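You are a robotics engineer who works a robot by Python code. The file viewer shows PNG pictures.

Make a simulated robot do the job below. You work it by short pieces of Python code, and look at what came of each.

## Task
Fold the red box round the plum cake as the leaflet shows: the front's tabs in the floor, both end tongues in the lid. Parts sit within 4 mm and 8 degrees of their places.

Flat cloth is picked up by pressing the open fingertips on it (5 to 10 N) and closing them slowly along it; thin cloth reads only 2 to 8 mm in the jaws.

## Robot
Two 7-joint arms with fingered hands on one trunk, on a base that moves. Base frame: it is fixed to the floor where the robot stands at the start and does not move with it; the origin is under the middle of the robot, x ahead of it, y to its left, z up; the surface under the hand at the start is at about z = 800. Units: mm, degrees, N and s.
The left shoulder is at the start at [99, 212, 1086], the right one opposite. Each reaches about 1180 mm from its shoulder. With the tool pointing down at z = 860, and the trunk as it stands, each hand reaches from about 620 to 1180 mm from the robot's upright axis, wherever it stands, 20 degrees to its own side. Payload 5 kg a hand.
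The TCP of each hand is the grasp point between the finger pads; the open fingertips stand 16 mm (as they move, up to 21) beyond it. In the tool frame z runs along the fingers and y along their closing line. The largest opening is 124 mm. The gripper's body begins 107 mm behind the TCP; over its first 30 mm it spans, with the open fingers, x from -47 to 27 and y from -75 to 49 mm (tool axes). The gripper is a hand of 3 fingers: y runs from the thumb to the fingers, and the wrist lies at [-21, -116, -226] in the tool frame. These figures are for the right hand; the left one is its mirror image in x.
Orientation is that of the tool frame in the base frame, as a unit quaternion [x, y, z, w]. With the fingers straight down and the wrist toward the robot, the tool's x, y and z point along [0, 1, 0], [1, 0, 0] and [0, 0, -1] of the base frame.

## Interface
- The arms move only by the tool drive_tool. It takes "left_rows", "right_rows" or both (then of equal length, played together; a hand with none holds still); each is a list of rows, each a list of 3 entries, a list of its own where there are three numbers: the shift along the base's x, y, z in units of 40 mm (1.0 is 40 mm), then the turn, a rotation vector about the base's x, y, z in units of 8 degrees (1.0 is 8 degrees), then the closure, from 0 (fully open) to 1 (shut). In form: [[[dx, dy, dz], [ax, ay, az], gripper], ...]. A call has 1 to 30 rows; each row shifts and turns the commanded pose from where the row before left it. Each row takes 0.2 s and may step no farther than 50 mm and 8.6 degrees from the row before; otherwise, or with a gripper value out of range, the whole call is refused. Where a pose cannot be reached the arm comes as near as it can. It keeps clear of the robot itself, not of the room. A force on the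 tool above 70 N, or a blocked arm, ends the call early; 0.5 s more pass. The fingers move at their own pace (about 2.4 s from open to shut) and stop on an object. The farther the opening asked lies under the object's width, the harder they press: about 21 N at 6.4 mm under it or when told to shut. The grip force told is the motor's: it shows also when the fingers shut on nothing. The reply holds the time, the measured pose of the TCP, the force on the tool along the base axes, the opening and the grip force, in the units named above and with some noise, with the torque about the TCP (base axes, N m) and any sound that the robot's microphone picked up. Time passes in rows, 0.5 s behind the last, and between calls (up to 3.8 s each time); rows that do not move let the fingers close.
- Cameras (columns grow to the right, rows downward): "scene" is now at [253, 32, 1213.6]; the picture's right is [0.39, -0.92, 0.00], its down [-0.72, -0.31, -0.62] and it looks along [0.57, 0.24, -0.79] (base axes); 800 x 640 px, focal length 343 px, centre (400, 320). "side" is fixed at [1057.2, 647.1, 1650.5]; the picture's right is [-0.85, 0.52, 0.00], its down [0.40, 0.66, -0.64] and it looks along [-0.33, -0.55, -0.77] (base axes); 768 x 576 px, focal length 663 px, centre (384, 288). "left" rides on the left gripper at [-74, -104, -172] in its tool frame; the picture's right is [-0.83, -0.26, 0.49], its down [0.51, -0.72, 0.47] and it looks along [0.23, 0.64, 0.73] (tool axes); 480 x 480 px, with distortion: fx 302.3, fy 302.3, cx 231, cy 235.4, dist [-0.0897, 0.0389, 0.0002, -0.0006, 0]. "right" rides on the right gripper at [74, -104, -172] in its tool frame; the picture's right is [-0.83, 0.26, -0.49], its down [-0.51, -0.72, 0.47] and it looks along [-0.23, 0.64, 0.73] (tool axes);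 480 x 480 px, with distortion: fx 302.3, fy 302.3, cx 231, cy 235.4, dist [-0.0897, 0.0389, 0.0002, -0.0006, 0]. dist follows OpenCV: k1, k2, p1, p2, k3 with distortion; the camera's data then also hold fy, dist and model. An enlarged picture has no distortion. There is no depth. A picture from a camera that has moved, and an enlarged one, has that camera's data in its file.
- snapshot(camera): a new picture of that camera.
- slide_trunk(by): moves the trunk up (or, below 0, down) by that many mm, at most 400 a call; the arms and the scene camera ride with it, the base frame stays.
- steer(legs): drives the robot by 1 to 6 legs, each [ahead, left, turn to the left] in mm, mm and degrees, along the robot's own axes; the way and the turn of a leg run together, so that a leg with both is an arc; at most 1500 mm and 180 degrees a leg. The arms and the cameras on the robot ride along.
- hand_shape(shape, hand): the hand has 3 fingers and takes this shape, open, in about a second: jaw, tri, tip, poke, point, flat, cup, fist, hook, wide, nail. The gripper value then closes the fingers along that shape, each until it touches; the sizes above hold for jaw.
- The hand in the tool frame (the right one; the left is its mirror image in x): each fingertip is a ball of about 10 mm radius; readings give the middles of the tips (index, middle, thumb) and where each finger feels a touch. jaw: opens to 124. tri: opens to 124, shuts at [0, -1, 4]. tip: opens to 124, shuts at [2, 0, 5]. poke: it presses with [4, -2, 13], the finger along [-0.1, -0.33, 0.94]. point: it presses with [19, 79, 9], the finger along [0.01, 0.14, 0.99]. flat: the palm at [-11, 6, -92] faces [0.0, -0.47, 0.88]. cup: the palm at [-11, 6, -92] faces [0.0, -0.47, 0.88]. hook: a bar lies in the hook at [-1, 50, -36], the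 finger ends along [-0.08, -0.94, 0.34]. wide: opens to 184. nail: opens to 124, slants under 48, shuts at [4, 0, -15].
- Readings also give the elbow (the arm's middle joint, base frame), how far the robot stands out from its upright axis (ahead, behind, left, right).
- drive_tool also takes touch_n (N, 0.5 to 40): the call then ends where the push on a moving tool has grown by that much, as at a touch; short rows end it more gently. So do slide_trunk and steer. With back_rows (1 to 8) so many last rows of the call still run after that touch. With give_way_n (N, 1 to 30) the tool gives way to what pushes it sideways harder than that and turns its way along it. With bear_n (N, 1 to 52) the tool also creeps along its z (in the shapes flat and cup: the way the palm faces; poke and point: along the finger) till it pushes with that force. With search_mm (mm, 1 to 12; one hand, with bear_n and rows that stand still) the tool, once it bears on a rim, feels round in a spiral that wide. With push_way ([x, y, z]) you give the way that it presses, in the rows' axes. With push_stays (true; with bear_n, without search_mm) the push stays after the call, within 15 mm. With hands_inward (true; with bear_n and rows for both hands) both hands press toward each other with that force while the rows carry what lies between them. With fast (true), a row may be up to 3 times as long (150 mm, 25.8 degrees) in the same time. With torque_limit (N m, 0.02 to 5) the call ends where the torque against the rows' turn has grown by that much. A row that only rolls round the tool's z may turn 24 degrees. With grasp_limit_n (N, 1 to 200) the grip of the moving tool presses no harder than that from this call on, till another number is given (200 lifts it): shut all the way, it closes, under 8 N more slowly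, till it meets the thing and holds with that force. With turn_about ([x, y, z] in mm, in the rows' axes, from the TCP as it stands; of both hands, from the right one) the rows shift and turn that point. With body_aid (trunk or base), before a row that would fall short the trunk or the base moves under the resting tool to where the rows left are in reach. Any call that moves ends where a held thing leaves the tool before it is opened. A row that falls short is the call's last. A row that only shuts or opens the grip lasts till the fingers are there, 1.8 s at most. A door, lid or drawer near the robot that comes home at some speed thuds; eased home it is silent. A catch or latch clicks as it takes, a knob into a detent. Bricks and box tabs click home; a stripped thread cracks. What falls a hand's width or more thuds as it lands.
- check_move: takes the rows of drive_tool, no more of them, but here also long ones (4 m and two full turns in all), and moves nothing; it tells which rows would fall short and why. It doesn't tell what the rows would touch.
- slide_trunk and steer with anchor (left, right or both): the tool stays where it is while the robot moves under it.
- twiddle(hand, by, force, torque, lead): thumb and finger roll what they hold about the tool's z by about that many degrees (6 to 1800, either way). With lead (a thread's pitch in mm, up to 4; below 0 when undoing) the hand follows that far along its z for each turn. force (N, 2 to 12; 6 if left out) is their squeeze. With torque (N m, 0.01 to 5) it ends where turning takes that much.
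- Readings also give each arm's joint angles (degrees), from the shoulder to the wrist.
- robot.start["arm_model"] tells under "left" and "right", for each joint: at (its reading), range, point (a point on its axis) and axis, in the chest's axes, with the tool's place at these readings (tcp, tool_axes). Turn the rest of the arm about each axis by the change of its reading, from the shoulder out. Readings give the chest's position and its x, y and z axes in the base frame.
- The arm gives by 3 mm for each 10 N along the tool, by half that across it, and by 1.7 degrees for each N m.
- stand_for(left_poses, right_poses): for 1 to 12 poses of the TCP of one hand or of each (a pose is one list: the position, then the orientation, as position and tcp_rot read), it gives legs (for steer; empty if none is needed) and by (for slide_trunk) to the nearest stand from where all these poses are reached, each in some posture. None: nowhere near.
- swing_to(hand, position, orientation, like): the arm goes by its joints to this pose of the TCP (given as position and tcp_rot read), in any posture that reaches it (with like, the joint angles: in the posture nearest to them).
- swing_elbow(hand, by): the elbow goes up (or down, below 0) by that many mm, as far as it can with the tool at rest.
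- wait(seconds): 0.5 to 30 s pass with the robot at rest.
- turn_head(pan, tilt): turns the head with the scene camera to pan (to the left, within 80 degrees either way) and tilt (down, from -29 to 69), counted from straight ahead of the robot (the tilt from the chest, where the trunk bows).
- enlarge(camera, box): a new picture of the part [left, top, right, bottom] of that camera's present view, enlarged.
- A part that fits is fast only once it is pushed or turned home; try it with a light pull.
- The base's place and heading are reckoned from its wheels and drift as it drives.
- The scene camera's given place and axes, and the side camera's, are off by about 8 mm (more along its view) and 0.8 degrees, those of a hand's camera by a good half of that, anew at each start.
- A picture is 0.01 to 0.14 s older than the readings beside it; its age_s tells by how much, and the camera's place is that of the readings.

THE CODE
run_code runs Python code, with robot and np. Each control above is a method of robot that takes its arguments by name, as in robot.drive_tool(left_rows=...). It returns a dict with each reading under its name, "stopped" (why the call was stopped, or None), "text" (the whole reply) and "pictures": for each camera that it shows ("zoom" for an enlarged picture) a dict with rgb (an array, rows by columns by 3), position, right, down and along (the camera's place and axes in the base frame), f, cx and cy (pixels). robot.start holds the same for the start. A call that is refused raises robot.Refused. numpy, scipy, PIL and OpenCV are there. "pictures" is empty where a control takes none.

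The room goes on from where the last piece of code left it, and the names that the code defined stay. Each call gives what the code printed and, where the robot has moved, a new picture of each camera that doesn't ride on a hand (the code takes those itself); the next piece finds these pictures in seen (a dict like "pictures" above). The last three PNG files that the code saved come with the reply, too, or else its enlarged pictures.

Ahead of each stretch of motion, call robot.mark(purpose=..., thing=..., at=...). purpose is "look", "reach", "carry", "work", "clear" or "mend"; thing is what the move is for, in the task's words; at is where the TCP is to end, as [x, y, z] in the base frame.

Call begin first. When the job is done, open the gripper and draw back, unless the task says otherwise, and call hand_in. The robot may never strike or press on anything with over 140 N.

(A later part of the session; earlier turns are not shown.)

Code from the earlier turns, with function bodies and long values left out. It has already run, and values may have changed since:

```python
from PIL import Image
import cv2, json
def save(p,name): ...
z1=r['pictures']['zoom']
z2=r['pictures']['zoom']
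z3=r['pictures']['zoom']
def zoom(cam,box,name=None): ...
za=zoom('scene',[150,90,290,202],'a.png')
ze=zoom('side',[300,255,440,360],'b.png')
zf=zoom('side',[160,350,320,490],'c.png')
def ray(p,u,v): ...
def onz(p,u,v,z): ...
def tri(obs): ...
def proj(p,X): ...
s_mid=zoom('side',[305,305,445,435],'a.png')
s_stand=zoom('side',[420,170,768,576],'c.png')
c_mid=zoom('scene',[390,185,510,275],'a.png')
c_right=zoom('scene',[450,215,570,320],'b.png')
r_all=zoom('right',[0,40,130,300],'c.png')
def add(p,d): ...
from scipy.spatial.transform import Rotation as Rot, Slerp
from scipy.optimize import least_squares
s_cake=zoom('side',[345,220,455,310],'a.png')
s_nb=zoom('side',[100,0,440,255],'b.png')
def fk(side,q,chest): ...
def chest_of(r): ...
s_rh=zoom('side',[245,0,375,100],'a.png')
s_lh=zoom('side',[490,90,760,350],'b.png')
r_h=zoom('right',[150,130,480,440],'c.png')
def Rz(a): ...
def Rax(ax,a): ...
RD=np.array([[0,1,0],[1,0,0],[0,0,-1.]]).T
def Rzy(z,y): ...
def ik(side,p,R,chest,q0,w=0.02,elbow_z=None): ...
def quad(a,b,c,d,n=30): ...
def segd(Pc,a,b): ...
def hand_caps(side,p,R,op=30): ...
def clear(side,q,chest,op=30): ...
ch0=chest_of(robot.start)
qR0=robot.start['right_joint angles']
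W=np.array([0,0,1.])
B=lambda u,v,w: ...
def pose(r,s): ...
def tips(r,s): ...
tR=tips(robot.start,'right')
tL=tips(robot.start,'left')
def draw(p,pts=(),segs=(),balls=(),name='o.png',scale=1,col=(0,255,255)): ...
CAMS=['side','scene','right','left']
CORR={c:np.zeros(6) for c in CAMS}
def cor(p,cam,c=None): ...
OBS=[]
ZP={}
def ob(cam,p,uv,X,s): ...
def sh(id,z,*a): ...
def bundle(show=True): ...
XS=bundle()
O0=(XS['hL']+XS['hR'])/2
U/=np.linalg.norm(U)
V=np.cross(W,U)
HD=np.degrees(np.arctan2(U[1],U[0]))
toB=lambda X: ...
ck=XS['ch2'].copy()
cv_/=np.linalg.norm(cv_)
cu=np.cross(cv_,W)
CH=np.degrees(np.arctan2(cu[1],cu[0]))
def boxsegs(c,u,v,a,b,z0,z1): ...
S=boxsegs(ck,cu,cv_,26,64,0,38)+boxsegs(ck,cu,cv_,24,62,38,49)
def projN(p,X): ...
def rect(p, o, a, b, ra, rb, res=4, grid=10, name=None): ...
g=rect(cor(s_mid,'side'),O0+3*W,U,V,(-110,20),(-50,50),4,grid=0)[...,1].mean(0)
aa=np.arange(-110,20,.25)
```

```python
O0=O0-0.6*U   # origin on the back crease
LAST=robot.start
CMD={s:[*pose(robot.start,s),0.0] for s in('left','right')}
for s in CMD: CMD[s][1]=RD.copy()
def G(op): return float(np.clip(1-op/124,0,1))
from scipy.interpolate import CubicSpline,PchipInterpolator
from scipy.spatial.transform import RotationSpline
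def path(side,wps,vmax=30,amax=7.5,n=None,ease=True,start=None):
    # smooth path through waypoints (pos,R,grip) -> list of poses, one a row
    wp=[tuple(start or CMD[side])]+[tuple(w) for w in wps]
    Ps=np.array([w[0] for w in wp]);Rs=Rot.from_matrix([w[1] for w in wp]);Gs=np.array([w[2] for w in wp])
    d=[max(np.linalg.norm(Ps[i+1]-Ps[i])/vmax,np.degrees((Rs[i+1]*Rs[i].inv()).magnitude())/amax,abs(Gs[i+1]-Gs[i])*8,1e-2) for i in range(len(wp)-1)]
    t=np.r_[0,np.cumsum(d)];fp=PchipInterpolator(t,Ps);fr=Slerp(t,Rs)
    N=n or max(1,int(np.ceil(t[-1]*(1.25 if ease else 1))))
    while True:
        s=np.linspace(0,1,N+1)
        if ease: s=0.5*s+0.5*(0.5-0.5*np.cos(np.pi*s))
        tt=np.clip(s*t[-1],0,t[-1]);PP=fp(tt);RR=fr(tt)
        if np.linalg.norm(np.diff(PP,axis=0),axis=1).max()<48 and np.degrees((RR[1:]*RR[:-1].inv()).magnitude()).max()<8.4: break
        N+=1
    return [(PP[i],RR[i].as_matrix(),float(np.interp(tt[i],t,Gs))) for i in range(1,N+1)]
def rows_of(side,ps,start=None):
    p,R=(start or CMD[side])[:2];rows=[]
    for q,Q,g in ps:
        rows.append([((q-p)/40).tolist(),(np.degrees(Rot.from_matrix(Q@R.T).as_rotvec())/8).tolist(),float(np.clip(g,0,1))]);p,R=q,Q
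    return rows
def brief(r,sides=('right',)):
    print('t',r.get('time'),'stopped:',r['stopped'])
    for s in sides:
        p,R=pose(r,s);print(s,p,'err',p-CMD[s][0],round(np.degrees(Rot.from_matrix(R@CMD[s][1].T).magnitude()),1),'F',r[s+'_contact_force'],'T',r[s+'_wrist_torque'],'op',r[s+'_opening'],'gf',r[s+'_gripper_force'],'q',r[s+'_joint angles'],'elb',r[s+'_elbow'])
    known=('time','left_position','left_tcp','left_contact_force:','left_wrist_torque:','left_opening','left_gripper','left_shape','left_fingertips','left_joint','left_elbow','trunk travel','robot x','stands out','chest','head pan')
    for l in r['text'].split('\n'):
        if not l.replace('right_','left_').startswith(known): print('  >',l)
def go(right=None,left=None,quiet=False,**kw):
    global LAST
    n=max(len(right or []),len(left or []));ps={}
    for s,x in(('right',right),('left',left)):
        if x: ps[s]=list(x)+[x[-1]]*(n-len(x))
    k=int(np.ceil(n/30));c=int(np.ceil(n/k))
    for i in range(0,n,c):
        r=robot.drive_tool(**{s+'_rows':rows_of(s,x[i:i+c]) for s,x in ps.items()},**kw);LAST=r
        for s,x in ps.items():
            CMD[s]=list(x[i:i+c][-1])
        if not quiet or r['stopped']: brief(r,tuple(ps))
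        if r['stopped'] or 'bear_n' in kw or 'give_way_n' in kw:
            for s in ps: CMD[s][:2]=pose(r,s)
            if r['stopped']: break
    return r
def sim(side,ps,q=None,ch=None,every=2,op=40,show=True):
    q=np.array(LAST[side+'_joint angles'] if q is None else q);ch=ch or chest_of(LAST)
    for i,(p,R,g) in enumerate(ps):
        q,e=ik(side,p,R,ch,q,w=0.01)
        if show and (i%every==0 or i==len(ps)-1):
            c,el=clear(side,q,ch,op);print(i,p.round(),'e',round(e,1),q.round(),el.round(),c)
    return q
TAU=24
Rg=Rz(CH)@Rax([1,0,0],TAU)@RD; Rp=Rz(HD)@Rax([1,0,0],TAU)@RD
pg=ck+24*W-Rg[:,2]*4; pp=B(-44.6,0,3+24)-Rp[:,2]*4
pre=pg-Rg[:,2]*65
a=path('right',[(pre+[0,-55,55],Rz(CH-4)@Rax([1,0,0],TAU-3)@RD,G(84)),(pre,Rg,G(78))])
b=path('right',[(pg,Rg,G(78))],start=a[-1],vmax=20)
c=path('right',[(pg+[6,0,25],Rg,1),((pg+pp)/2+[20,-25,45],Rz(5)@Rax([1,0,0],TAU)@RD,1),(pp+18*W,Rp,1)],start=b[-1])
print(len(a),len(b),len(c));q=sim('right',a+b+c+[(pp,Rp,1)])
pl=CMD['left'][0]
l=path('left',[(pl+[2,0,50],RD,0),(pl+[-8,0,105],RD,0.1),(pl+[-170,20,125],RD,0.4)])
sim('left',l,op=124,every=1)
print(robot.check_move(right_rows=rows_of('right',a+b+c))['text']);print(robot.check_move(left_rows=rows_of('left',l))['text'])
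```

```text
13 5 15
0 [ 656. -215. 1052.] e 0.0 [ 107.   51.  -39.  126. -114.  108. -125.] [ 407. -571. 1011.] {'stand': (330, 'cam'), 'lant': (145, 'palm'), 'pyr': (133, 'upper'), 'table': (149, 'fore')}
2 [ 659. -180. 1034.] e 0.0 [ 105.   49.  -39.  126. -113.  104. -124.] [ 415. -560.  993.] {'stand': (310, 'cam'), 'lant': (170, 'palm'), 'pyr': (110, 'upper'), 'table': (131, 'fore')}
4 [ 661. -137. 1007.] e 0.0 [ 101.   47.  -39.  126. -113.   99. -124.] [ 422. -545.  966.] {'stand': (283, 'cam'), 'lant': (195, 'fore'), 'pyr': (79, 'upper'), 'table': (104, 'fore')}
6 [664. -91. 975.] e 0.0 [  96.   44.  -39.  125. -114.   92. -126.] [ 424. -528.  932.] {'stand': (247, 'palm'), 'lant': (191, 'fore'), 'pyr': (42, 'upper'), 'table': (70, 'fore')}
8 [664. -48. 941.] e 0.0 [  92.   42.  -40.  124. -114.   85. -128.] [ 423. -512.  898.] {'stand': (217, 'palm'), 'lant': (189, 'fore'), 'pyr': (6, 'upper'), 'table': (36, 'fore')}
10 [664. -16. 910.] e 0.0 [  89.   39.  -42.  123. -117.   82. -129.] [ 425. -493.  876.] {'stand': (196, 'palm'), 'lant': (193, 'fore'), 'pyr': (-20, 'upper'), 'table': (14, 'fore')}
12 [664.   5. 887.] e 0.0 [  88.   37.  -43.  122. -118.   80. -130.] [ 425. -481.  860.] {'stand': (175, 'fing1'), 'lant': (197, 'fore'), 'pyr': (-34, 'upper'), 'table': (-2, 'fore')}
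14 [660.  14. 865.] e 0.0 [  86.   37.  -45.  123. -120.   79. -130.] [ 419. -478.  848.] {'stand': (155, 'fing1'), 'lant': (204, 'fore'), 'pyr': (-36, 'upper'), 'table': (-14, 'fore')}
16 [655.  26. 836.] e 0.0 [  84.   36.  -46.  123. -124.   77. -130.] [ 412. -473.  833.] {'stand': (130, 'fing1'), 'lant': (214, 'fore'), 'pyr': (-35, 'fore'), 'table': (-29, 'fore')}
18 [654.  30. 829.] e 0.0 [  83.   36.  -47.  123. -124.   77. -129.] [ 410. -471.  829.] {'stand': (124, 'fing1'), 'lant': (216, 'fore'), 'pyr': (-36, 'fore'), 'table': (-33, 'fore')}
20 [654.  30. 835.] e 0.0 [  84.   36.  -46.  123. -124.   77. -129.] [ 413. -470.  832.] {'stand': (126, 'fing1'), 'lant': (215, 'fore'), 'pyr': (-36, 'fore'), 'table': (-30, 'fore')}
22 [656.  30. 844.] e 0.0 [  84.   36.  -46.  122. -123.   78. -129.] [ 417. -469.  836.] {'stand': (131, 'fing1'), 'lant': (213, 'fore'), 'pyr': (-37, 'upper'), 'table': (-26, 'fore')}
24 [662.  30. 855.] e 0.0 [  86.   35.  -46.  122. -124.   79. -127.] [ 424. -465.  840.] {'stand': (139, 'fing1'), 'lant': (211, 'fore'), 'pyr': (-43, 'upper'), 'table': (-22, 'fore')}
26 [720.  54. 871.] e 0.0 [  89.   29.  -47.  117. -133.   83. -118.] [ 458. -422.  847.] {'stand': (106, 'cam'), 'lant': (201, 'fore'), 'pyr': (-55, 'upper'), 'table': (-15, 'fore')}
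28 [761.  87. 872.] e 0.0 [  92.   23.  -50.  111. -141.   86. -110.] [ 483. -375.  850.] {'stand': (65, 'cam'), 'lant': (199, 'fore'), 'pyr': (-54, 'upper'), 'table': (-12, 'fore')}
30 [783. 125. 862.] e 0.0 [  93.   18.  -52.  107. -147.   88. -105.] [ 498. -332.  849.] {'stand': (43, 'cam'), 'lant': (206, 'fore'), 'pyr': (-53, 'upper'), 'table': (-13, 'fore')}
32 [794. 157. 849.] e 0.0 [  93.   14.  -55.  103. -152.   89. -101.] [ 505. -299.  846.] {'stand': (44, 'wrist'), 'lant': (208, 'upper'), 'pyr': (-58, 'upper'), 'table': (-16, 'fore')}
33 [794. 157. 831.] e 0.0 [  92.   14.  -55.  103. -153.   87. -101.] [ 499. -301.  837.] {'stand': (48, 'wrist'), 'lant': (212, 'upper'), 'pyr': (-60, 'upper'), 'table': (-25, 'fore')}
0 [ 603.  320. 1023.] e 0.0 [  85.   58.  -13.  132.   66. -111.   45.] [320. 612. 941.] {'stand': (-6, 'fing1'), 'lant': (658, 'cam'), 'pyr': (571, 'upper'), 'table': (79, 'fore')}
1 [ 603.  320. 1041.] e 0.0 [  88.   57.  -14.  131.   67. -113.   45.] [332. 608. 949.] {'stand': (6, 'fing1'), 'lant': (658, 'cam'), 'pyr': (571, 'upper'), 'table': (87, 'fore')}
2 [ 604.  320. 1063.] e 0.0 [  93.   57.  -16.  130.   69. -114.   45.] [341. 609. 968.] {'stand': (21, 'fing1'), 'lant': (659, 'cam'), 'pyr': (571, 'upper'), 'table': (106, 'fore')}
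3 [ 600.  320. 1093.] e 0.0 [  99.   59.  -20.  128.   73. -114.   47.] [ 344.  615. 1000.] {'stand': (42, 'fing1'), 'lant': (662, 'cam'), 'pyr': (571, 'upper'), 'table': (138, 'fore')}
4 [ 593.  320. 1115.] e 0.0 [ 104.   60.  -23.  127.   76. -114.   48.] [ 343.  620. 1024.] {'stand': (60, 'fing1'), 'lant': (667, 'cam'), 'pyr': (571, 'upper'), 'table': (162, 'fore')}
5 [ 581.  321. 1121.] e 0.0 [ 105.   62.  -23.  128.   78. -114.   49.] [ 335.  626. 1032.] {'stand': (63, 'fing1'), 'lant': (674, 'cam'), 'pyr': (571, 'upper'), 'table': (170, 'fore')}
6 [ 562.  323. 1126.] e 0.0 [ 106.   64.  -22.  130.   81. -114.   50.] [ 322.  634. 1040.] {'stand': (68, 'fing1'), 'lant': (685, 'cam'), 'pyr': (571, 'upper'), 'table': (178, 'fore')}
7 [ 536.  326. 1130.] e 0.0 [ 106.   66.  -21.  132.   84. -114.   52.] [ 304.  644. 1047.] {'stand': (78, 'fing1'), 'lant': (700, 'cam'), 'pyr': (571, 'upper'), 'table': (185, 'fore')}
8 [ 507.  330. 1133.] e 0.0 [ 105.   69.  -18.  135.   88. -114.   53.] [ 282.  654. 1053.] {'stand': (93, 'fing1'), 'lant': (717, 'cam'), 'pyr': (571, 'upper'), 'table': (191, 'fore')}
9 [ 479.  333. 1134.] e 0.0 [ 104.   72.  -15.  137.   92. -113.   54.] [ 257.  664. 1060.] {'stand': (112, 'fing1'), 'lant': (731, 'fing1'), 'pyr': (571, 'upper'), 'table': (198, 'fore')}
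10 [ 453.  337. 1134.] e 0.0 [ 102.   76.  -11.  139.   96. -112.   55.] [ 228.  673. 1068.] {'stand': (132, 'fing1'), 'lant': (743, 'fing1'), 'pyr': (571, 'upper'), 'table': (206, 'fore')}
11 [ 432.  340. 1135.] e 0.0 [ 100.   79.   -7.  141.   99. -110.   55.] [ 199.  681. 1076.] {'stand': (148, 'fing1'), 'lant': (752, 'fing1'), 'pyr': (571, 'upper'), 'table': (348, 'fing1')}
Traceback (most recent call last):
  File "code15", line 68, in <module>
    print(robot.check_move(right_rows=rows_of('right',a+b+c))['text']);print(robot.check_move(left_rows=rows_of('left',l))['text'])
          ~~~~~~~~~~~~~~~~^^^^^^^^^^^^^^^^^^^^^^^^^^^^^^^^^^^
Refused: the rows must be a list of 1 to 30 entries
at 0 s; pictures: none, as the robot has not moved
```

```python
def dn(phi):
    a=np.radians(phi);return np.cos(a)*U+np.sin(a)*W,-np.sin(a)*U+np.cos(a)*W
def Rside(rho,tau):
    d,n=dn(rho);t=np.radians(tau);return Rzy(V*np.cos(t)+d*np.sin(t),n)
L1,L2,L3=72,88,70
def chain(t1,t2,t3,s,v=0):
    return B(0,v,1.5)+L1*dn(t1)[0]+L2*dn(t1+t2)[0]+s*dn(t1+t2+t3)[0]
keys=[(pre,Rg),(pg,Rg),(pp,Rp),(pp+[0,-90,70],Rp),(B(125,-100,-20),Rside(170,-15)),(B(90,-68,70),Rside(135,0)),(B(25,-70,150),Rside(95,15)),(chain(90,0,0,30,-70),Rside(90,22)),(chain(90,30,30,30,-70),Rside(150,22)),(chain(90,60,60,30,-70),Rside(210,22)),(chain(90,90,90,30,-70),Rside(270,22))]
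for sh in [(0,0,120),(70,0,170),(70,-150,170)]:
    ch=(ch0[0]+sh,ch0[1]);print(sh);q=np.array(qR0);st=(CMD['right'][0],RD,0)
    for p,R in keys:
        ps=path('right',[(p,R,0)],start=st,ease=False,vmax=48,amax=8.3)[1::2]+[(p,R,0)];st=ps[-1]
        q=sim('right',ps,q=q,ch=ch,show=False);sim('right',ps[-1:],q=q,ch=ch)
```

```text
(0, 0, 120)
0 [664.   5. 887.] e 0.0 [  79.   40.  -49.  120. -126.   69. -133.] [ 379. -497.  941.] {'stand': (175, 'fing1'), 'lant': (206, 'fore'), 'pyr': (59, 'upper'), 'table': (79, 'fore')}
0 [654.  30. 828.] e 0.0 [  75.   38.  -52.  118. -132.   65. -133.] [ 364. -482.  912.] {'stand': (123, 'fing1'), 'lant': (228, 'fore'), 'pyr': (45, 'fore'), 'table': (36, 'fing1')}
0 [794. 157. 831.] e 0.0 [  82.   14.  -56.   99. -161.   78. -102.] [ 451. -301.  893.] {'stand': (48, 'wrist'), 'lant': (254, 'fore'), 'pyr': (-12, 'upper'), 'table': (31, 'fore')}
0 [794.  67. 901.] e 0.0 [  84.   23.  -50.  107. -152.   83. -106.] [ 449. -371.  920.] {'stand': (85, 'cam'), 'lant': (215, 'fore'), 'pyr': (15, 'upper'), 'table': (58, 'fore')}
0 [947.  34. 780.] e 0.0 [  75.    3.  -12.   64. -124.   78.  -52.] [ 424. -233.  854.] {'stand': (280, 'palm'), 'lant': (135, 'fore'), 'pyr': (-27, 'upper'), 'table': (-84, 'fing1')}
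0 [917.  71. 870.] e 0.0 [  91.   -1.   -7.   42. -109.  105.  -39.] [ 509. -201.  958.] {'stand': (227, 'fing1'), 'lant': (140, 'fore'), 'pyr': (67, 'upper'), 'table': (20, 'fing1')}
0 [853.  79. 950.] e 0.0 [ 88.  -1.  -7.  41. -74. 114.  -6.] [ 496. -199.  938.] {'stand': (204, 'fing1'), 'lant': (143, 'fore'), 'pyr': (51, 'upper'), 'table': (19, 'cam')}
0 [828.  82. 992.] e 0.0 [ 83.  -3.  -3.  51. -68. 112.   3.] [ 469. -183.  903.] {'stand': (187, 'fing1'), 'lant': (157, 'fore'), 'pyr': (34, 'upper'), 'table': (33, 'cam')}
0 [759.  93. 965.] e 0.0 [ 78.   5. -16.  77. -89. 110. -39.] [ 441. -244.  871.] {'stand': (150, 'fing1'), 'lant': (154, 'fore'), 'pyr': (-29, 'upper'), 'table': (9, 'fore')}
0 [727.  97. 902.] e 0.0 [  66.   15.  -26.  104. -119.   86.  -75.] [ 362. -317.  819.] {'stand': (127, 'fing1'), 'lant': (203, 'fore'), 'pyr': (-27, 'fore'), 'table': (-43, 'fore')}
0 [741.  95. 844.] e 0.0 [  53.   20.  -33.  110. -148.   39. -108.] [ 257. -359.  778.] {'stand': (82, 'thumb2'), 'lant': (262, 'wrist'), 'pyr': (-22, 'fore'), 'table': (-84, 'fore')}
(70, 0, 170)
0 [664.   5. 887.] e 0.0 [  73.   44.  -53.  128. -133.   65. -128.] [ 404. -524.  979.] {'stand': (175, 'fing1'), 'lant': (196, 'fore'), 'pyr': (87, 'upper'), 'table': (95, 'fing1')}
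0 [654.  30. 828.] e 0.0 [  69.   41.  -56.  125. -140.   61. -128.] [ 390. -505.  947.] {'stand': (123, 'fing1'), 'lant': (217, 'fore'), 'pyr': (60, 'upper'), 'table': (36, 'fing1')}
0 [794. 157. 831.] e 0.0 [  83.   20.  -68.  106. -163.   77.  -90.] [ 511. -345.  948.] {'stand': (48, 'wrist'), 'lant': (191, 'upper'), 'pyr': (44, 'upper'), 'table': (39, 'fing1')}
0 [794.  67. 901.] e 0.0 [  85.   30.  -63.  116. -154.   79.  -93.] [ 503. -424.  986.] {'stand': (85, 'cam'), 'lant': (169, 'fore'), 'pyr': (81, 'upper'), 'table': (109, 'fing1')}
0 [947.  34. 780.] e 0.0 [  68.   14.  -27.   75. -113.   68.  -46.] [ 441. -312.  875.] {'stand': (280, 'palm'), 'lant': (110, 'fore'), 'pyr': (-29, 'upper'), 'table': (-84, 'fing1')}
0 [917.  71. 870.] e 0.0 [ 80.   9. -24.  59. -92.  97. -33.] [ 521. -268.  936.] {'stand': (227, 'fing1'), 'lant': (107, 'fore'), 'pyr': (31, 'upper'), 'table': (20, 'fing1')}
0 [853.  79. 950.] e 0.0 [ 76.   3. -14.  58. -67. 109.  -4.] [ 500. -232.  910.] {'stand': (204, 'fing1'), 'lant': (128, 'fore'), 'pyr': (11, 'upper'), 'table': (19, 'cam')}
0 [828.  82. 992.] e 0.0 [ 72.   2. -11.  65. -60. 107.   3.] [ 475. -219.  887.] {'stand': (187, 'fing1'), 'lant': (144, 'fore'), 'pyr': (-2, 'upper'), 'table': (25, 'fore')}
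0 [759.  93. 965.] e 0.0 [ 68.  10. -20.  88. -87. 105. -38.] [ 450. -279.  874.] {'stand': (150, 'fing1'), 'lant': (142, 'fore'), 'pyr': (-31, 'upper'), 'table': (12, 'fore')}
0 [727.  97. 902.] e 0.0 [  58.   19.  -28.  112. -121.   81.  -73.] [ 368. -349.  842.] {'stand': (127, 'fing1'), 'lant': (197, 'fore'), 'pyr': (-14, 'fore'), 'table': (-20, 'fore')}
0 [741.  95. 844.] e 0.0 [  44.   23.  -35.  114. -154.   33. -105.] [ 262. -381.  817.] {'stand': (82, 'thumb2'), 'lant': (262, 'wrist'), 'pyr': (-21, 'fore'), 'table': (-45, 'fore')}
(70, -150, 170)
0 [664.   5. 887.] e 0.0 [  81.   27.  -64.  121. -144.   71. -117.] [ 489. -550.  953.] {'stand': (175, 'fing1'), 'lant': (163, 'fore'), 'pyr': (67, 'upper'), 'table': (91, 'fore')}
0 [654.  30. 828.] e 0.0 [  77.   25.  -67.  117. -150.   67. -117.] [ 470. -533.  925.] {'stand': (123, 'fing1'), 'lant': (183, 'fore'), 'pyr': (34, 'upper'), 'table': (36, 'fing1')}
0 [794. 157. 831.] e 0.0 [  91.    5.  -78.   92. -163.   77.  -81.] [ 565. -367.  986.] {'stand': (48, 'wrist'), 'lant': (136, 'upper'), 'pyr': (81, 'upper'), 'table': (39, 'fing1')}
0 [794.  67. 901.] e 0.0 [  94.   15.  -74.  105. -157.   82.  -83.] [ 572. -452. 1012.] {'stand': (85, 'cam'), 'lant': (117, 'fore'), 'pyr': (108, 'upper'), 'table': (109, 'fing1')}
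0 [947.  34. 780.] e 0.0 [  71.    4.  -33.   69. -121.   63.  -40.] [ 467. -372.  881.] {'stand': (280, 'palm'), 'lant': (86, 'fore'), 'pyr': (-24, 'upper'), 'table': (-84, 'fing1')}
0 [917.  71. 870.] e 0.0 [ 83.  -3. -26.  53. -99.  90. -32.] [ 537. -321.  952.] {'stand': (227, 'fing1'), 'lant': (77, 'fore'), 'pyr': (47, 'upper'), 'table': (20, 'fing1')}
0 [853.  79. 950.] e 0.0 [ 78.  -8. -15.  51. -76. 103.  -7.] [ 512. -284.  930.] {'stand': (204, 'fing1'), 'lant': (103, 'fore'), 'pyr': (26, 'upper'), 'table': (19, 'cam')}
0 [828.  82. 992.] e 0.0 [ 74. -10. -12.  58. -71. 102.  -2.] [ 484. -268.  907.] {'stand': (187, 'fing1'), 'lant': (122, 'fore'), 'pyr': (2, 'upper'), 'table': (33, 'cam')}
0 [759.  93. 965.] e 0.0 [ 71.  -2. -26.  82. -96.  99. -37.] [ 469. -330.  883.] {'stand': (150, 'fing1'), 'lant': (120, 'fore'), 'pyr': (-21, 'upper'), 'table': (21, 'fore')}
0 [727.  97. 902.] e 0.0 [  64.    8.  -41.  105. -130.   76.  -65.] [ 417. -409.  849.] {'stand': (127, 'fing1'), 'lant': (175, 'fore'), 'pyr': (-34, 'upper'), 'table': (-13, 'fore')}
0 [741.  95. 844.] e 0.0 [  40.   -3.  -31.  107. -163.   40. -121.] [ 228. -318.  782.] {'stand': (82, 'thumb2'), 'lant': (262, 'wrist'), 'pyr': (4, 'fore'), 'table': (-80, 'fore')}
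at 0 s; pictures: none, as the robot has not moved
```

```python
robot.mark(purpose='reach',thing='plum cake',at=[654,30,828])
r=robot.slide_trunk(by=220,anchor='right');LAST=r;print(r['text'])
```

```text
time: 3.9
left_position: [602.9, 321.8, 1227.9]
left_tcp_rot: [0.707, 0.707, -0.001, -0.001]
left_contact_force: [-0.2, 0.6, 0.7]
left_wrist_torque: [0.02, 0.01, -0.03]
left_opening: 123.2
left_gripper_force: 0.1
left_shape: jaw
left_fingertips: [[-8.5, 71.7, 3.5], [15.9, 71.0, 4.7], [-0.4, -72.1, 1.7]]
left_joint angles: [72.3, 58.3, -20.7, 126.8, 63.2, -105.5, 43.1]
left_elbow: [280.1, 612.5, 1171.5]
right_position: [655.9, -227.1, 1056.8]
right_tcp_rot: [0.708, 0.707, 0.0, 0.0]
right_contact_force: [0.2, 0.3, 0.0]
right_wrist_torque: [0.01, 0.01, -0.01]
right_opening: 123.8
right_gripper_force: 0.1
right_shape: jaw
right_fingertips: [[8.9, 71.7, 3.9], [-15.9, 72.1, 5.5], [0.0, -71.6, 1.9]]
right_joint angles: [76.3, 57.7, -52.8, 125.0, -131.9, 86.0, -123.4]
right_elbow: [299.1, -597.5, 1168.6]
trunk travel left (down, up): [-495.0, 68.0]
robot x, y, heading: [1.1, -4.9, -0.1]
stands out: [751.0, 260.0, 709.0, 692.0]
chest position: [33.0, 0.3, 1313.6]
chest axes: [[0.9374, 0.0, -0.3481], [0.0, 1.0, 0.0], [0.3481, 0.0, 0.9374]]
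head pan, tilt: [23.0, 51.9]
at 4 s; pictures: scene, side
```

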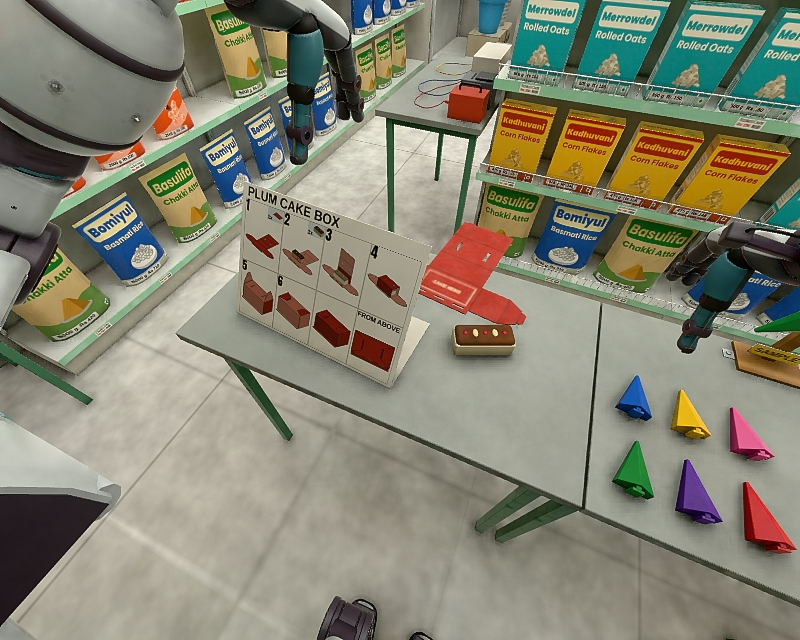

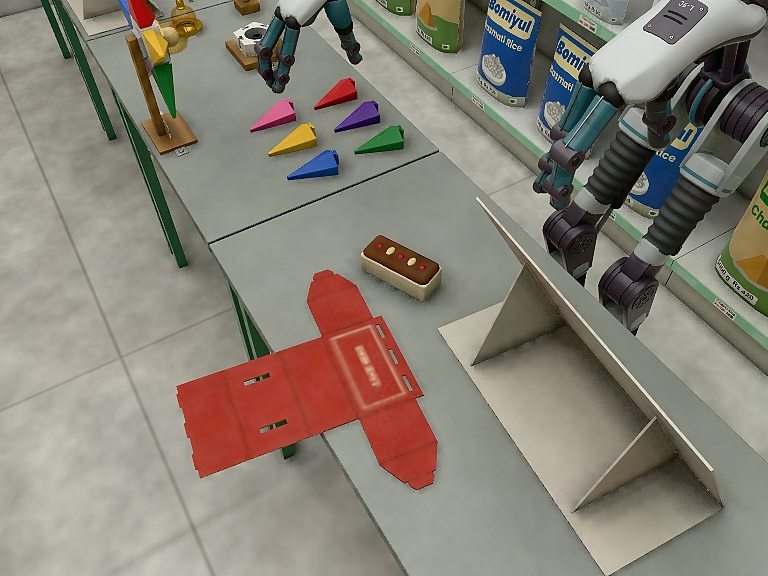

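```python
CMD['left'][0]=pose(LAST,'left')[0];CMD['right'][0]=pose(LAST,'right')[0]
zoom('scene',[240,185,425,320],'a.png')
ch1=chest_of(LAST);qR1=LAST['right_joint angles']
def chest_at(dx,dy,hd=0,dz=0): return (Rz(hd)@ch1[0]+[dx,dy,dz],Rz(hd)@ch1[1])
for st_ in [(110,0,0),(170,0,0),(170,-130,0),(170,-130,12)]:
    ch=chest_at(*st_);print(st_);q=np.array(qR1)
    for p,R in keys:
        out=[]
        for ez in(950,1050,1200):
            q2,e=ik('right',p,R,ch,q,w=0.005,elbow_z=ez);c,el=clear('right',q2,ch)
            out.append(f"e{e:.0f} {q2.round().astype(int)} el{el.round().astype(int)} L{c['lant'][0]}")
            if ez==1050: qn=q2
        q=qn;print(' | '.join(out))
```

```text
4   36  -88] el[ 515 -518 1200] L163
e1 [  70   21  -76  102 -163   70  -84] el[ 516 -354 1016] L186 | e0 [  76   22  -83  102 -161   68  -78] el[ 538 -361 1050] L163 | e0 [  99   20 -111  102 -154   59  -54] el[ 611 -342 1200] L94
e0 [  55   24  -50  112 -162   79 -106] el[ 436 -377  950] L220 | e0 [  72   32  -71  112 -156   72  -88] el[ 499 -435 1050] L169 | e0 [  96   34 -100  112 -151   62  -66] el[ 566 -447 1200] L122
e0 [  56   19  -40   68 -102   57  -49] el[ 454 -343  950] L98 | e0 [ 73  28 -76  68 -72  38 -51] el[ 516 -409 1050] L61 | e0 [  99   24 -127   68    4   22  -94] el[ 599 -377 1199] L48
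e0 [  62   -2   -4   52 -114  105  -42] el[ 508 -193  975] L143 | e0 [ 75  18 -59  52 -62  80 -43] el[ 549 -331 1050] L70 | e0 [  99   18 -120   52   -2   67  -65] el[ 613 -332 1199] L52
e0 [ 61   0  -8  49 -76 114 -10] el[ 498 -203  965] L141 | e0 [ 75  18 -67  49 -24  94 -27] el[ 549 -331 1050] L72 | e0 [ 100   14 -134   49   33   97  -54] el[ 621 -300 1199] L72
e0 [ 58   7 -23  57 -53 104  -8] el[ 481 -254  951] L129 | e0 [ 75  22 -71  57 -13  91 -28] el[ 540 -358 1050] L70 | e0 [ 100   18 -127   57   32   96  -53] el[ 613 -333 1199] L60
e0 [ 56  18 -34  84 -78  94 -46] el[ 455 -343  950] L119 | e0 [ 71  31 -63  84 -56  75 -54] el[ 504 -428 1050] L76 | e0 [  97   33 -103   83  -23   60  -73] el[ 567 -445 1200] L47
e0 [  50   31  -46  107 -113   62  -70] el[ 394 -433  950] L175 | e0 [  67   40  -70  107 -106   45  -63] el[ 455 -491 1050] L145 | e0 [  96   41 -106  107  -97   22  -55] el[ 533 -496 1200] L111
e0 [  34   29  -45  108 -163   24  -90] el[ 285 -419  892] L257 | e1 [  34   29  -45  108 -163   24  -90] el[ 288 -422  894] L256 | e2 [  35   30  -46  108 -163   24  -89] el[ 291 -425  897] L254
(170, 0, 0)
e0 [  39   39  -42  131 -141   68 -135] el[ 371 -496  950] L208 | e0 [  58   49  -65  131 -142   57 -119] el[ 439 -553 1050] L182 | e0 [  93   52 -104  131 -150   43  -94] el[ 529 -564 1200] L144
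e0 [  40   40  -51  127 -148   61 -131] el[ 371 -495  950] L224 | e0 [  62   47  -77  127 -151   51 -112] el[ 458 -540 1050] L187 | e0 [  95   45 -115  127 -163   41  -80] el[ 567 -526 1198] L132
e2 [  77   24  -88  109 -163   73  -72] el[ 598 -373 1057] L102 | e0 [  79   24  -91  110 -163   72  -69] el[ 605 -374 1069] L95 | e0 [  99   20 -113  110 -158   65  -48] el[ 670 -345 1200] L36
e0 [  57   29  -58  120 -163   81  -96] el[ 496 -417  971] L176 | e0 [  71   34  -74  120 -159   76  -83] el[ 548 -452 1050] L134 | e0 [  97   35 -103  120 -155   67  -61] el[ 621 -456 1200] L79
e0 [  53   26  -47   80 -100   52  -42] el[ 483 -398  950] L74 | e0 [ 71  34 -78  80 -79  33 -42] el[ 549 -450 1050] L35 | e0 [  99   29 -124   80   -4   15  -91] el[ 640 -420 1198] L11
e0 [ 57  13 -29  67 -88  92 -33] el[ 530 -302  951] L89 | e0 [ 73  26 -67  67 -56  71 -39] el[ 583 -395 1050] L26 | e0 [  98   26 -115   67  -10   58  -62] el[ 652 -393 1200] L0
e0 [ 57  15 -36  65 -50  97 -12] el[ 524 -318  950] L84 | e0 [ 74  27 -74  65 -19  85 -29] el[ 583 -394 1050] L29 | e0 [  99   23 -125   65   22   86  -54] el[ 662 -369 1199] L12
e0 [ 56  19 -41  71 -37  91 -12] el[ 514 -345  950] L83 | e0 [ 73  29 -75  71 -10  84 -30] el[ 575 -411 1050] L34 | e0 [  99   25 -122   71   26   87  -55] el[ 655 -387 1200] L12
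e0 [ 53  25 -40  94 -74  86 -43] el[ 486 -393  950] L93 | e0 [ 69  36 -65  94 -56  69 -51] el[ 539 -464 1050] L52 | e0 [  96   38 -104   94  -26   54  -71] el[ 607 -477 1200] L19
e0 [  47   34  -48  116 -117   60  -65] el[ 425 -460  950] L161 | e0 [  65   43  -72  116 -113   44  -55] el[ 493 -512 1050] L126 | e0 [  95   43 -108  116 -114   22  -38] el[ 580 -512 1200] L85
e0 [  24   27  -39  115 -163   27  -97] el[ 275 -407  872] L260 | e1 [  24   27  -40  115 -163   26  -97] el[ 277 -409  873] L259 | e2 [  24   28  -40  115 -163   26  -97] el[ 280 -412  875] L257
(170, -130, 0)
e0 [  53   29  -61  126 -151   71 -120] el[ 471 -544  950] L171 | e0 [  71   34  -81  126 -150   62 -103] el[ 548 -581 1050] L134 | e0 [  97   32 -108  126 -154   51  -79] el[ 630 -570 1200] L70
e0 [  54   28  -69  121 -157   64 -116] el[ 474 -539  950] L180 | e0 [  73   31  -90  121 -157   57  -96] el[ 563 -560 1050] L133 | e0 [  99   26 -118  121 -163   49  -67] el[ 653 -521 1200] L47
e1 [  79    9  -90   98 -163   75  -68] el[ 628 -377 1054] L72 | e0 [  79    9  -91   98 -163   75  -68] el[ 630 -377 1058] L70 | e0 [  99    4 -113   98 -152   67  -46] el[ 689 -344 1200] L18
e1 [  71   18  -75  111 -163   83  -81] el[ 589 -456 1020] L104 | e0 [  76   19  -80  111 -161   81  -76] el[ 608 -464 1050] L88 | e0 [  98   18 -104  111 -152   72  -55] el[ 675 -457 1200] L26
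e0 [  58   17  -55   76 -107   47  -33] el[ 523 -453  950] L44 | e0 [ 76  23 -85  76 -87  28 -29] el[ 597 -495 1050] L3 | e0 [  99   16 -127   76    8    9  -94] el[ 676 -449 1197] L-20
e0 [ 59   2 -29  63 -97  88 -31] el[ 544 -337  951] L68 | e0 [ 76  16 -71  63 -57  65 -36] el[ 615 -439 1050] L-8 | e0 [  99   14 -118   63   -4   52  -61] el[ 681 -427 1199] L-33
e0 [ 59   5 -37  60 -56  91 -12] el[ 543 -359  950] L59 | e0 [ 76  16 -78  60 -17  78 -30] el[ 616 -437 1050] L-4 | e0 [ 100   10 -128   60   31   81  -56] el[ 686 -397 1199] L-17
e0 [ 59   9 -45  66 -41  85 -14] el[ 539 -390  950] L55 | e0 [ 76  18 -80  66  -8  77 -33] el[ 612 -452 1050] L0 | e0 [ 100   12 -126   66   35   83  -58] el[ 684 -415 1200] L-18
e0 [ 58  15 -48  89 -79  79 -39] el[ 527 -442  950] L63 | e0 [ 74  24 -73  89 -58  61 -47] el[ 592 -506 1050] L16 | e0 [  98   24 -106   89  -22   46  -69] el[ 659 -507 1200] L-17
e0 [  56   24  -61  110 -126   58  -52] el[ 498 -505  950] L125 | e0 [  74   29  -82  110 -123   43  -39] el[ 573 -543 1050] L84 | e0 [  98   27 -111  110 -130   24  -13] el[ 651 -526 1200] L41
e0 [   7  -22  -13  109 -150   46 -161] el[ 156 -155  870] L262 | e0 [   7  -22  -13  109 -150   46 -161] el[ 156 -155  870] L263 | e0 [   7  -22  -13  109 -150   46 -161] el[ 156 -155  870] L263
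(170, -130, 12)
e0 [  43   37  -50  132 -154   72 -117] el[ 494 -551  950] L161 | e0 [  63   45  -72  132 -154   64 -100] el[ 577 -584 1050] L119 | e0 [  95   46 -107  132 -158   54  -75] el[ 666 -566 1200] L34
e0 [  45   37  -59  127 -160   65 -112] el[ 499 -545  950] L168 | e0 [  67   43  -83  127 -162   59  -92] el[ 595 -561 1050] L105 | e2 [  84   42 -102  126 -163   55  -78] el[ 654 -544 1130] L47
e1 [  79   21  -89  104 -163   78  -62] el[ 678 -377 1069] L23 | e0 [  80   21  -90  104 -163   78  -61] el[ 681 -377 1074] L20 | e0 [  99   17 -112  104 -154   71  -42] el[ 732 -339 1200] L-14
e1 [  70   30  -72  117 -163   85  -75] el[ 635 -464 1035] L65 | e0 [  72   31  -75  117 -162   84  -73] el[ 645 -467 1050] L56 | e0 [  97   31 -103  117 -154   76  -52] el[ 714 -455 1200] L-14
e0 [  52   29  -47   84 -109   44  -27] el[ 547 -479  950] L27 | e0 [ 70  37 -78  84 -95  26 -20] el[ 623 -514 1050] L-14 | e0 [  97   33 -122   84    2    4  -91] el[ 708 -470 1194] L-44
e0 [ 56  19 -32  73 -85  79 -26] el[ 577 -400  950] L26 | e0 [ 71  31 -66  73 -56  60 -34] el[ 643 -470 1050] L-35 | e0 [  98   31 -113   73   -8   47  -59] el[ 714 -456 1199] L-58
e0 [ 55  21 -38  71 -45  83 -14] el[ 574 -412  950] L24 | e0 [ 72  31 -73  71 -15  73 -31] el[ 644 -467 1050] L-31 | e0 [  99   28 -122   71   27   75  -57] el[ 721 -429 1199] L-54
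e0 [ 55  23 -42  76 -34  79 -17] el[ 568 -430  950] L27 | e0 [ 72  32 -75  76  -6  72 -35] el[ 640 -478 1050] L-24 | e0 [  99   29 -121   76   32   78  -60] el[ 718 -441 1200] L-51
e0 [ 52  27 -40  97 -77  75 -37] el[ 553 -467  950] L45 | e0 [ 68  38 -65  97 -59  58 -45] el[ 619 -523 1050] L-1 | e0 [  96   40 -104   97  -25   42  -68] el[ 690 -521 1200] L-37
e0 [  48   33  -51  116 -129   57  -48] el[ 522 -517  950] L112 | e0 [  67   41  -74  116 -129   43  -33] el[ 602 -550 1050] L68 | e0 [  96   41 -109  116 -141   26   -4] el[ 686 -528 1200] L15
e0 [   7  -22   -3  114 -149   45 -160] el[ 157 -164  868] L262 | e0 [   7  -22   -3  114 -149   45 -160] el[ 157 -164  868] L263 | e0 [   7  -22   -3  114 -149   45 -160] el[ 157 -164  868] L263
at 4 s; pictures: a.png
```

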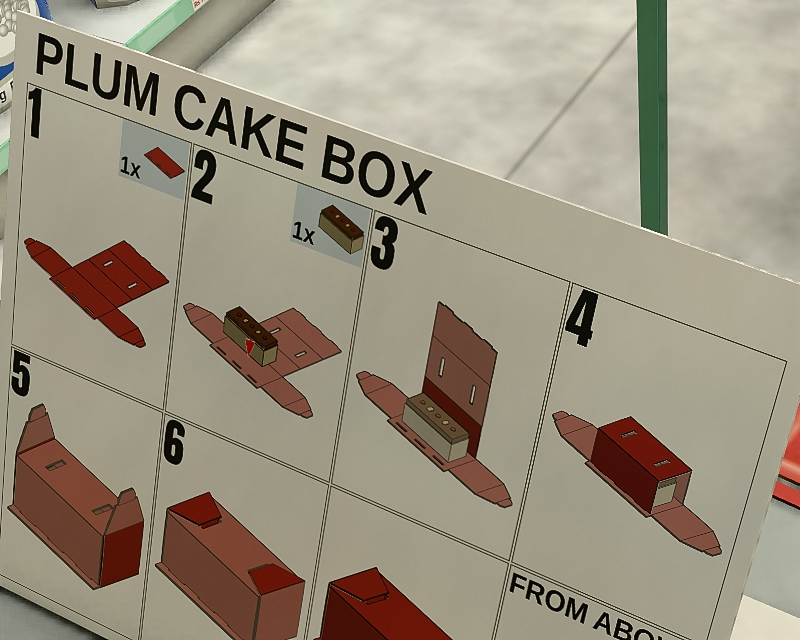

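```python
def chk(keys,dx=0,dy=0,hd=0,side='right'):
    Rb=Rz(hd).T
    ps=[(Rb@(p-[dx,dy,0]),Rb@R,0.5) for p,R in keys]
    return robot.check_move(**{side+'_rows':rows_of(side,ps)})
more=keys[:9]+[(chain(90,t,t,30,-70),Rside(90+2*t,22)) for t in(45,60,68,75,82,90)]
r=chk(more,110);print(r.keys());print(r['text'])
for s_ in[(0,0,0),(60,0,0),(150,0,0),(150,-100,0),(110,60,0)]: print(s_,chk(more,*s_)['text'])
```

```text
dict_keys(['stopped', 'text', 'every row is in reach', 'right fingertips at the last pose, as now bent (base frame)', 'pictures'])
every row is in reach
right fingertips at the last pose, as now bent (base frame): [[701.0, 92.0, 851.0], [701.0, 83.0, 828.0], [559.0, 108.0, 844.0]]
(0, 0, 0) right hand would fall short: row 6, 7, 8, 9 (row 6: the arm is stretched; short by 55.0 mm and 21.0 degrees; another posture of the arm reaches the last pose; with body_aid the robot looks for a place from which the rows are in reach)
right fingertips at the last pose, as now bent (base frame): [[811.0, 92.0, 851.0], [811.0, 83.0, 828.0], [669.0, 108.0, 844.0]]
(60, 0, 0) every row is in reach
right fingertips at the last pose, as now bent (base frame): [[751.0, 92.0, 851.0], [751.0, 83.0, 828.0], [609.0, 108.0, 844.0]]
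(150, 0, 0) every row is in reach
right fingertips at the last pose, as now bent (base frame): [[661.0, 92.0, 851.0], [661.0, 83.0, 828.0], [519.0, 108.0, 844.0]]
(150, -100, 0) every row is in reach
right fingertips at the last pose, as now bent (base frame): [[661.0, 192.0, 851.0], [661.0, 183.0, 828.0], [519.0, 208.0, 844.0]]
(110, 60, 0) every row is in reach
right fingertips at the last pose, as now bent (base frame): [[701.0, 32.0, 851.0], [701.0, 23.0, 828.0], [559.0, 48.0, 844.0]]
at 4 s; pictures: scene, side
```

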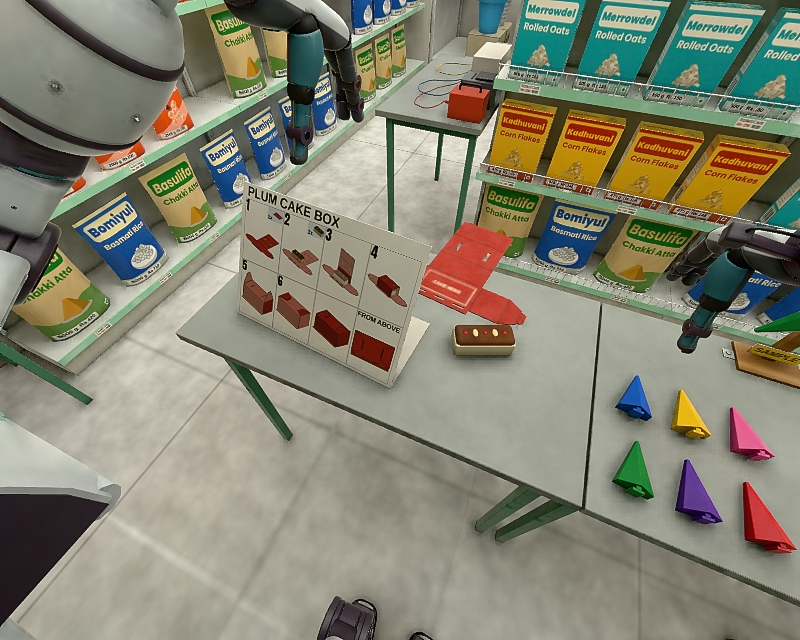

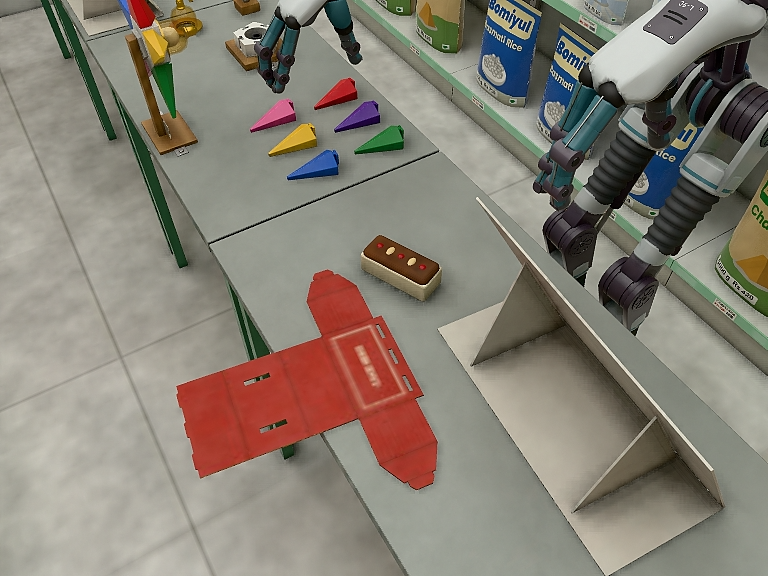

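```python
robot.mark(purpose='reach',thing='plum cake',at=pg.round().tolist())
pre=pg-Rg[:,2]*55
a=path('right',[(pre+[0,-55,55],Rz(CH-4)@Rax([1,0,0],TAU-3)@RD,G(86)),(pre,Rg,G(78))])
r=go(right=a)
print(r['chest position'],r['right_fingertips'])
def box_around(cam,X,half,base=None):
    p=cor(base or robot.snapshot(camera=cam)['pictures'][cam],cam);c=proj(p,X);h=half*p['f']/((X-p['position'])@p['along'])
    H,Wd=p['rgb'].shape[:2];hx=h*Wd/H
    x0=np.clip(c[0]-hx,0,max(0,Wd-2*hx));y0=np.clip(c[1]-h,0,max(0,H-2*h))
    return [int(x0),int(y0),int(min(Wd,x0+2*hx)),int(min(H,y0+2*h))]
def look(cam,X,half,name=None):
    p=zoom(cam,box_around(cam,np.array(X,float),half),name);p['cam']=cam;return p
C=lambda p:cor(p,p['cam'])
tR=tips(r,'right')
p1=look('side',ck+[0,0,60],80);p2=look('scene',ck+[0,0,60],85);p3=look('right',ck+[0,0,50],90)
for p,n in((p1,'a'),(p2,'b'),(p3,'c')):
    draw(C(p),segs=boxsegs(ck,cu,cv_,26,64,0,38),balls=[(t,10) for t in tR],name=n+'.png')
```

```text
t 7.0 stopped: None
right [663.4   9.1 879. ] err [ 0.8 -0.   1.1] 0.3 F [-0.5, 0.0, -0.2] T [-0.03, 0.0, -0.04] op 79.6 gf 0.0 q [63.9, 39.4, -59.4, 108.0, -127.8, 54.4, -137.4] elb [335.0, -489.6, 1037.5]
  > right joints allow a turn about the tool's z of: [320.0, -20.0]
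[32.8, 0.1, 1313.6] [[8.6, 49.1, 4.7], [-15.4, 49.0, 4.8], [-0.4, -49.9, 4.1]]
at 7 s; pictures: scene, side, a.png, b.png, c.png
```

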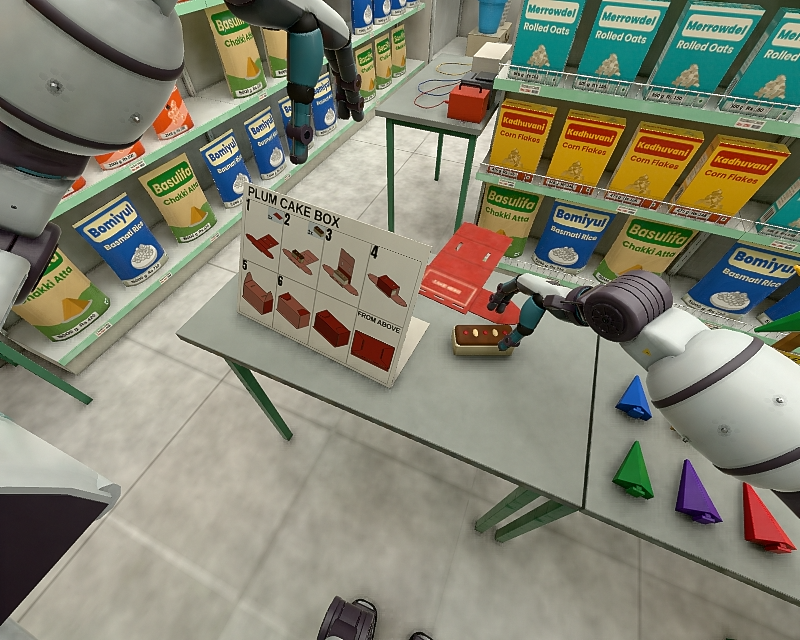

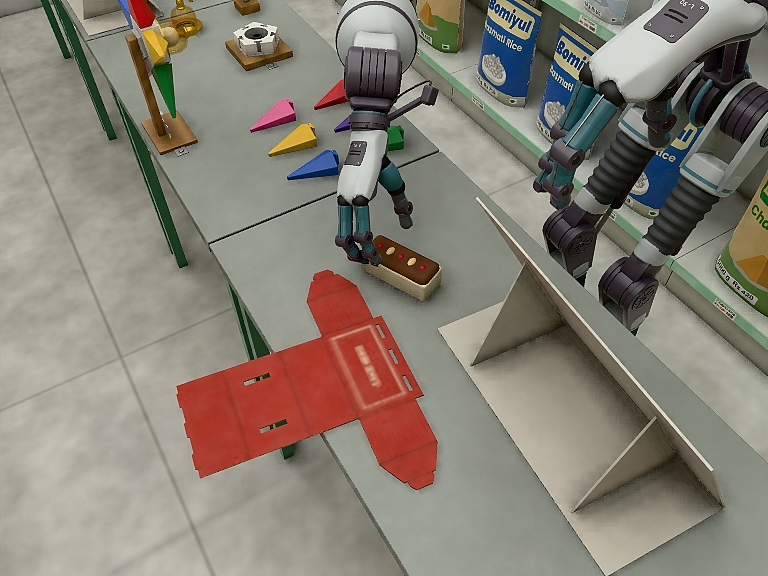

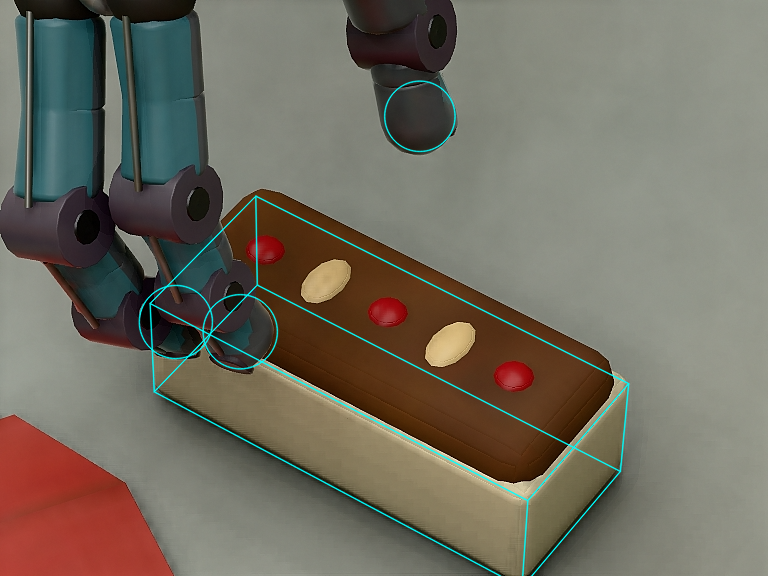

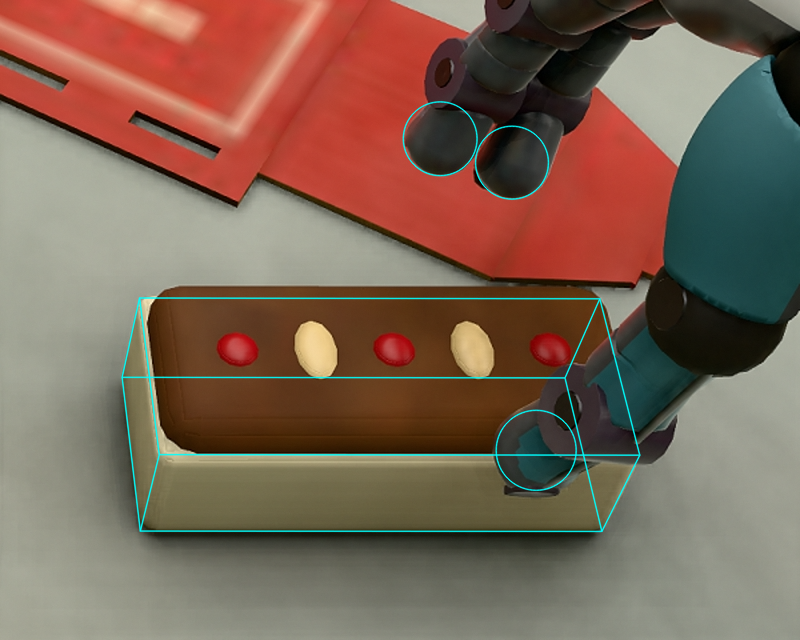

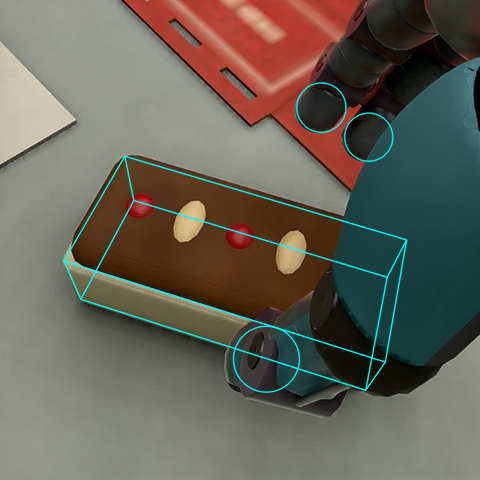

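```python
r=go(right=path('right',[(pg,Rg,G(70))],vmax=18))
robot.mark(purpose='carry',thing='plum cake',at=pp.round().tolist())
r=go(right=[(pg,Rg,1.0)],grasp_limit_n=12)
print(r['right_fingertips'])
```

```text
t 8.2 stopped: None
right [653.8  29.5 828.6] err [ 0.1 -0.1  0.9] 0.1 F [0.3, 0.7, -0.7] T [0.04, -0.01, -0.02] op 70.1 gf 0.0 q [61.0, 36.9, -61.3, 105.5, -132.3, 51.4, -136.7] elb [325.4, -472.6, 1010.2]
  > right joints allow a turn about the tool's z of: [330.0, -20.0]
t 9.5 stopped: None
right [653.7  29.1 828.4] err [-0.  -0.5  0.7] 0.2 F [-0.3, 0.2, -0.2] T [0.01, 0.02, -0.02] op 51.6 gf 11.8 q [61.0, 36.9, -61.3, 105.6, -132.3, 51.5, -136.7] elb [325.4, -472.6, 1010.2]
  > left_mean force: [0.04, 0.02, 0.14]
  > right_mean force: [-0.3, 0.02, 0.17]
  > right_touch: [[8.6, 26.8, 4.9], [-15.0, 26.6, 5.6], [0.2, -29.1, 3.7]]
  > right joints allow a turn about the tool's z of: [330.0, -20.0]
[[7.8, 33.5, 5.3], [-15.2, 34.6, 5.0], [-0.1, -37.5, 4.3]]
at 10 s; pictures: scene, side
```

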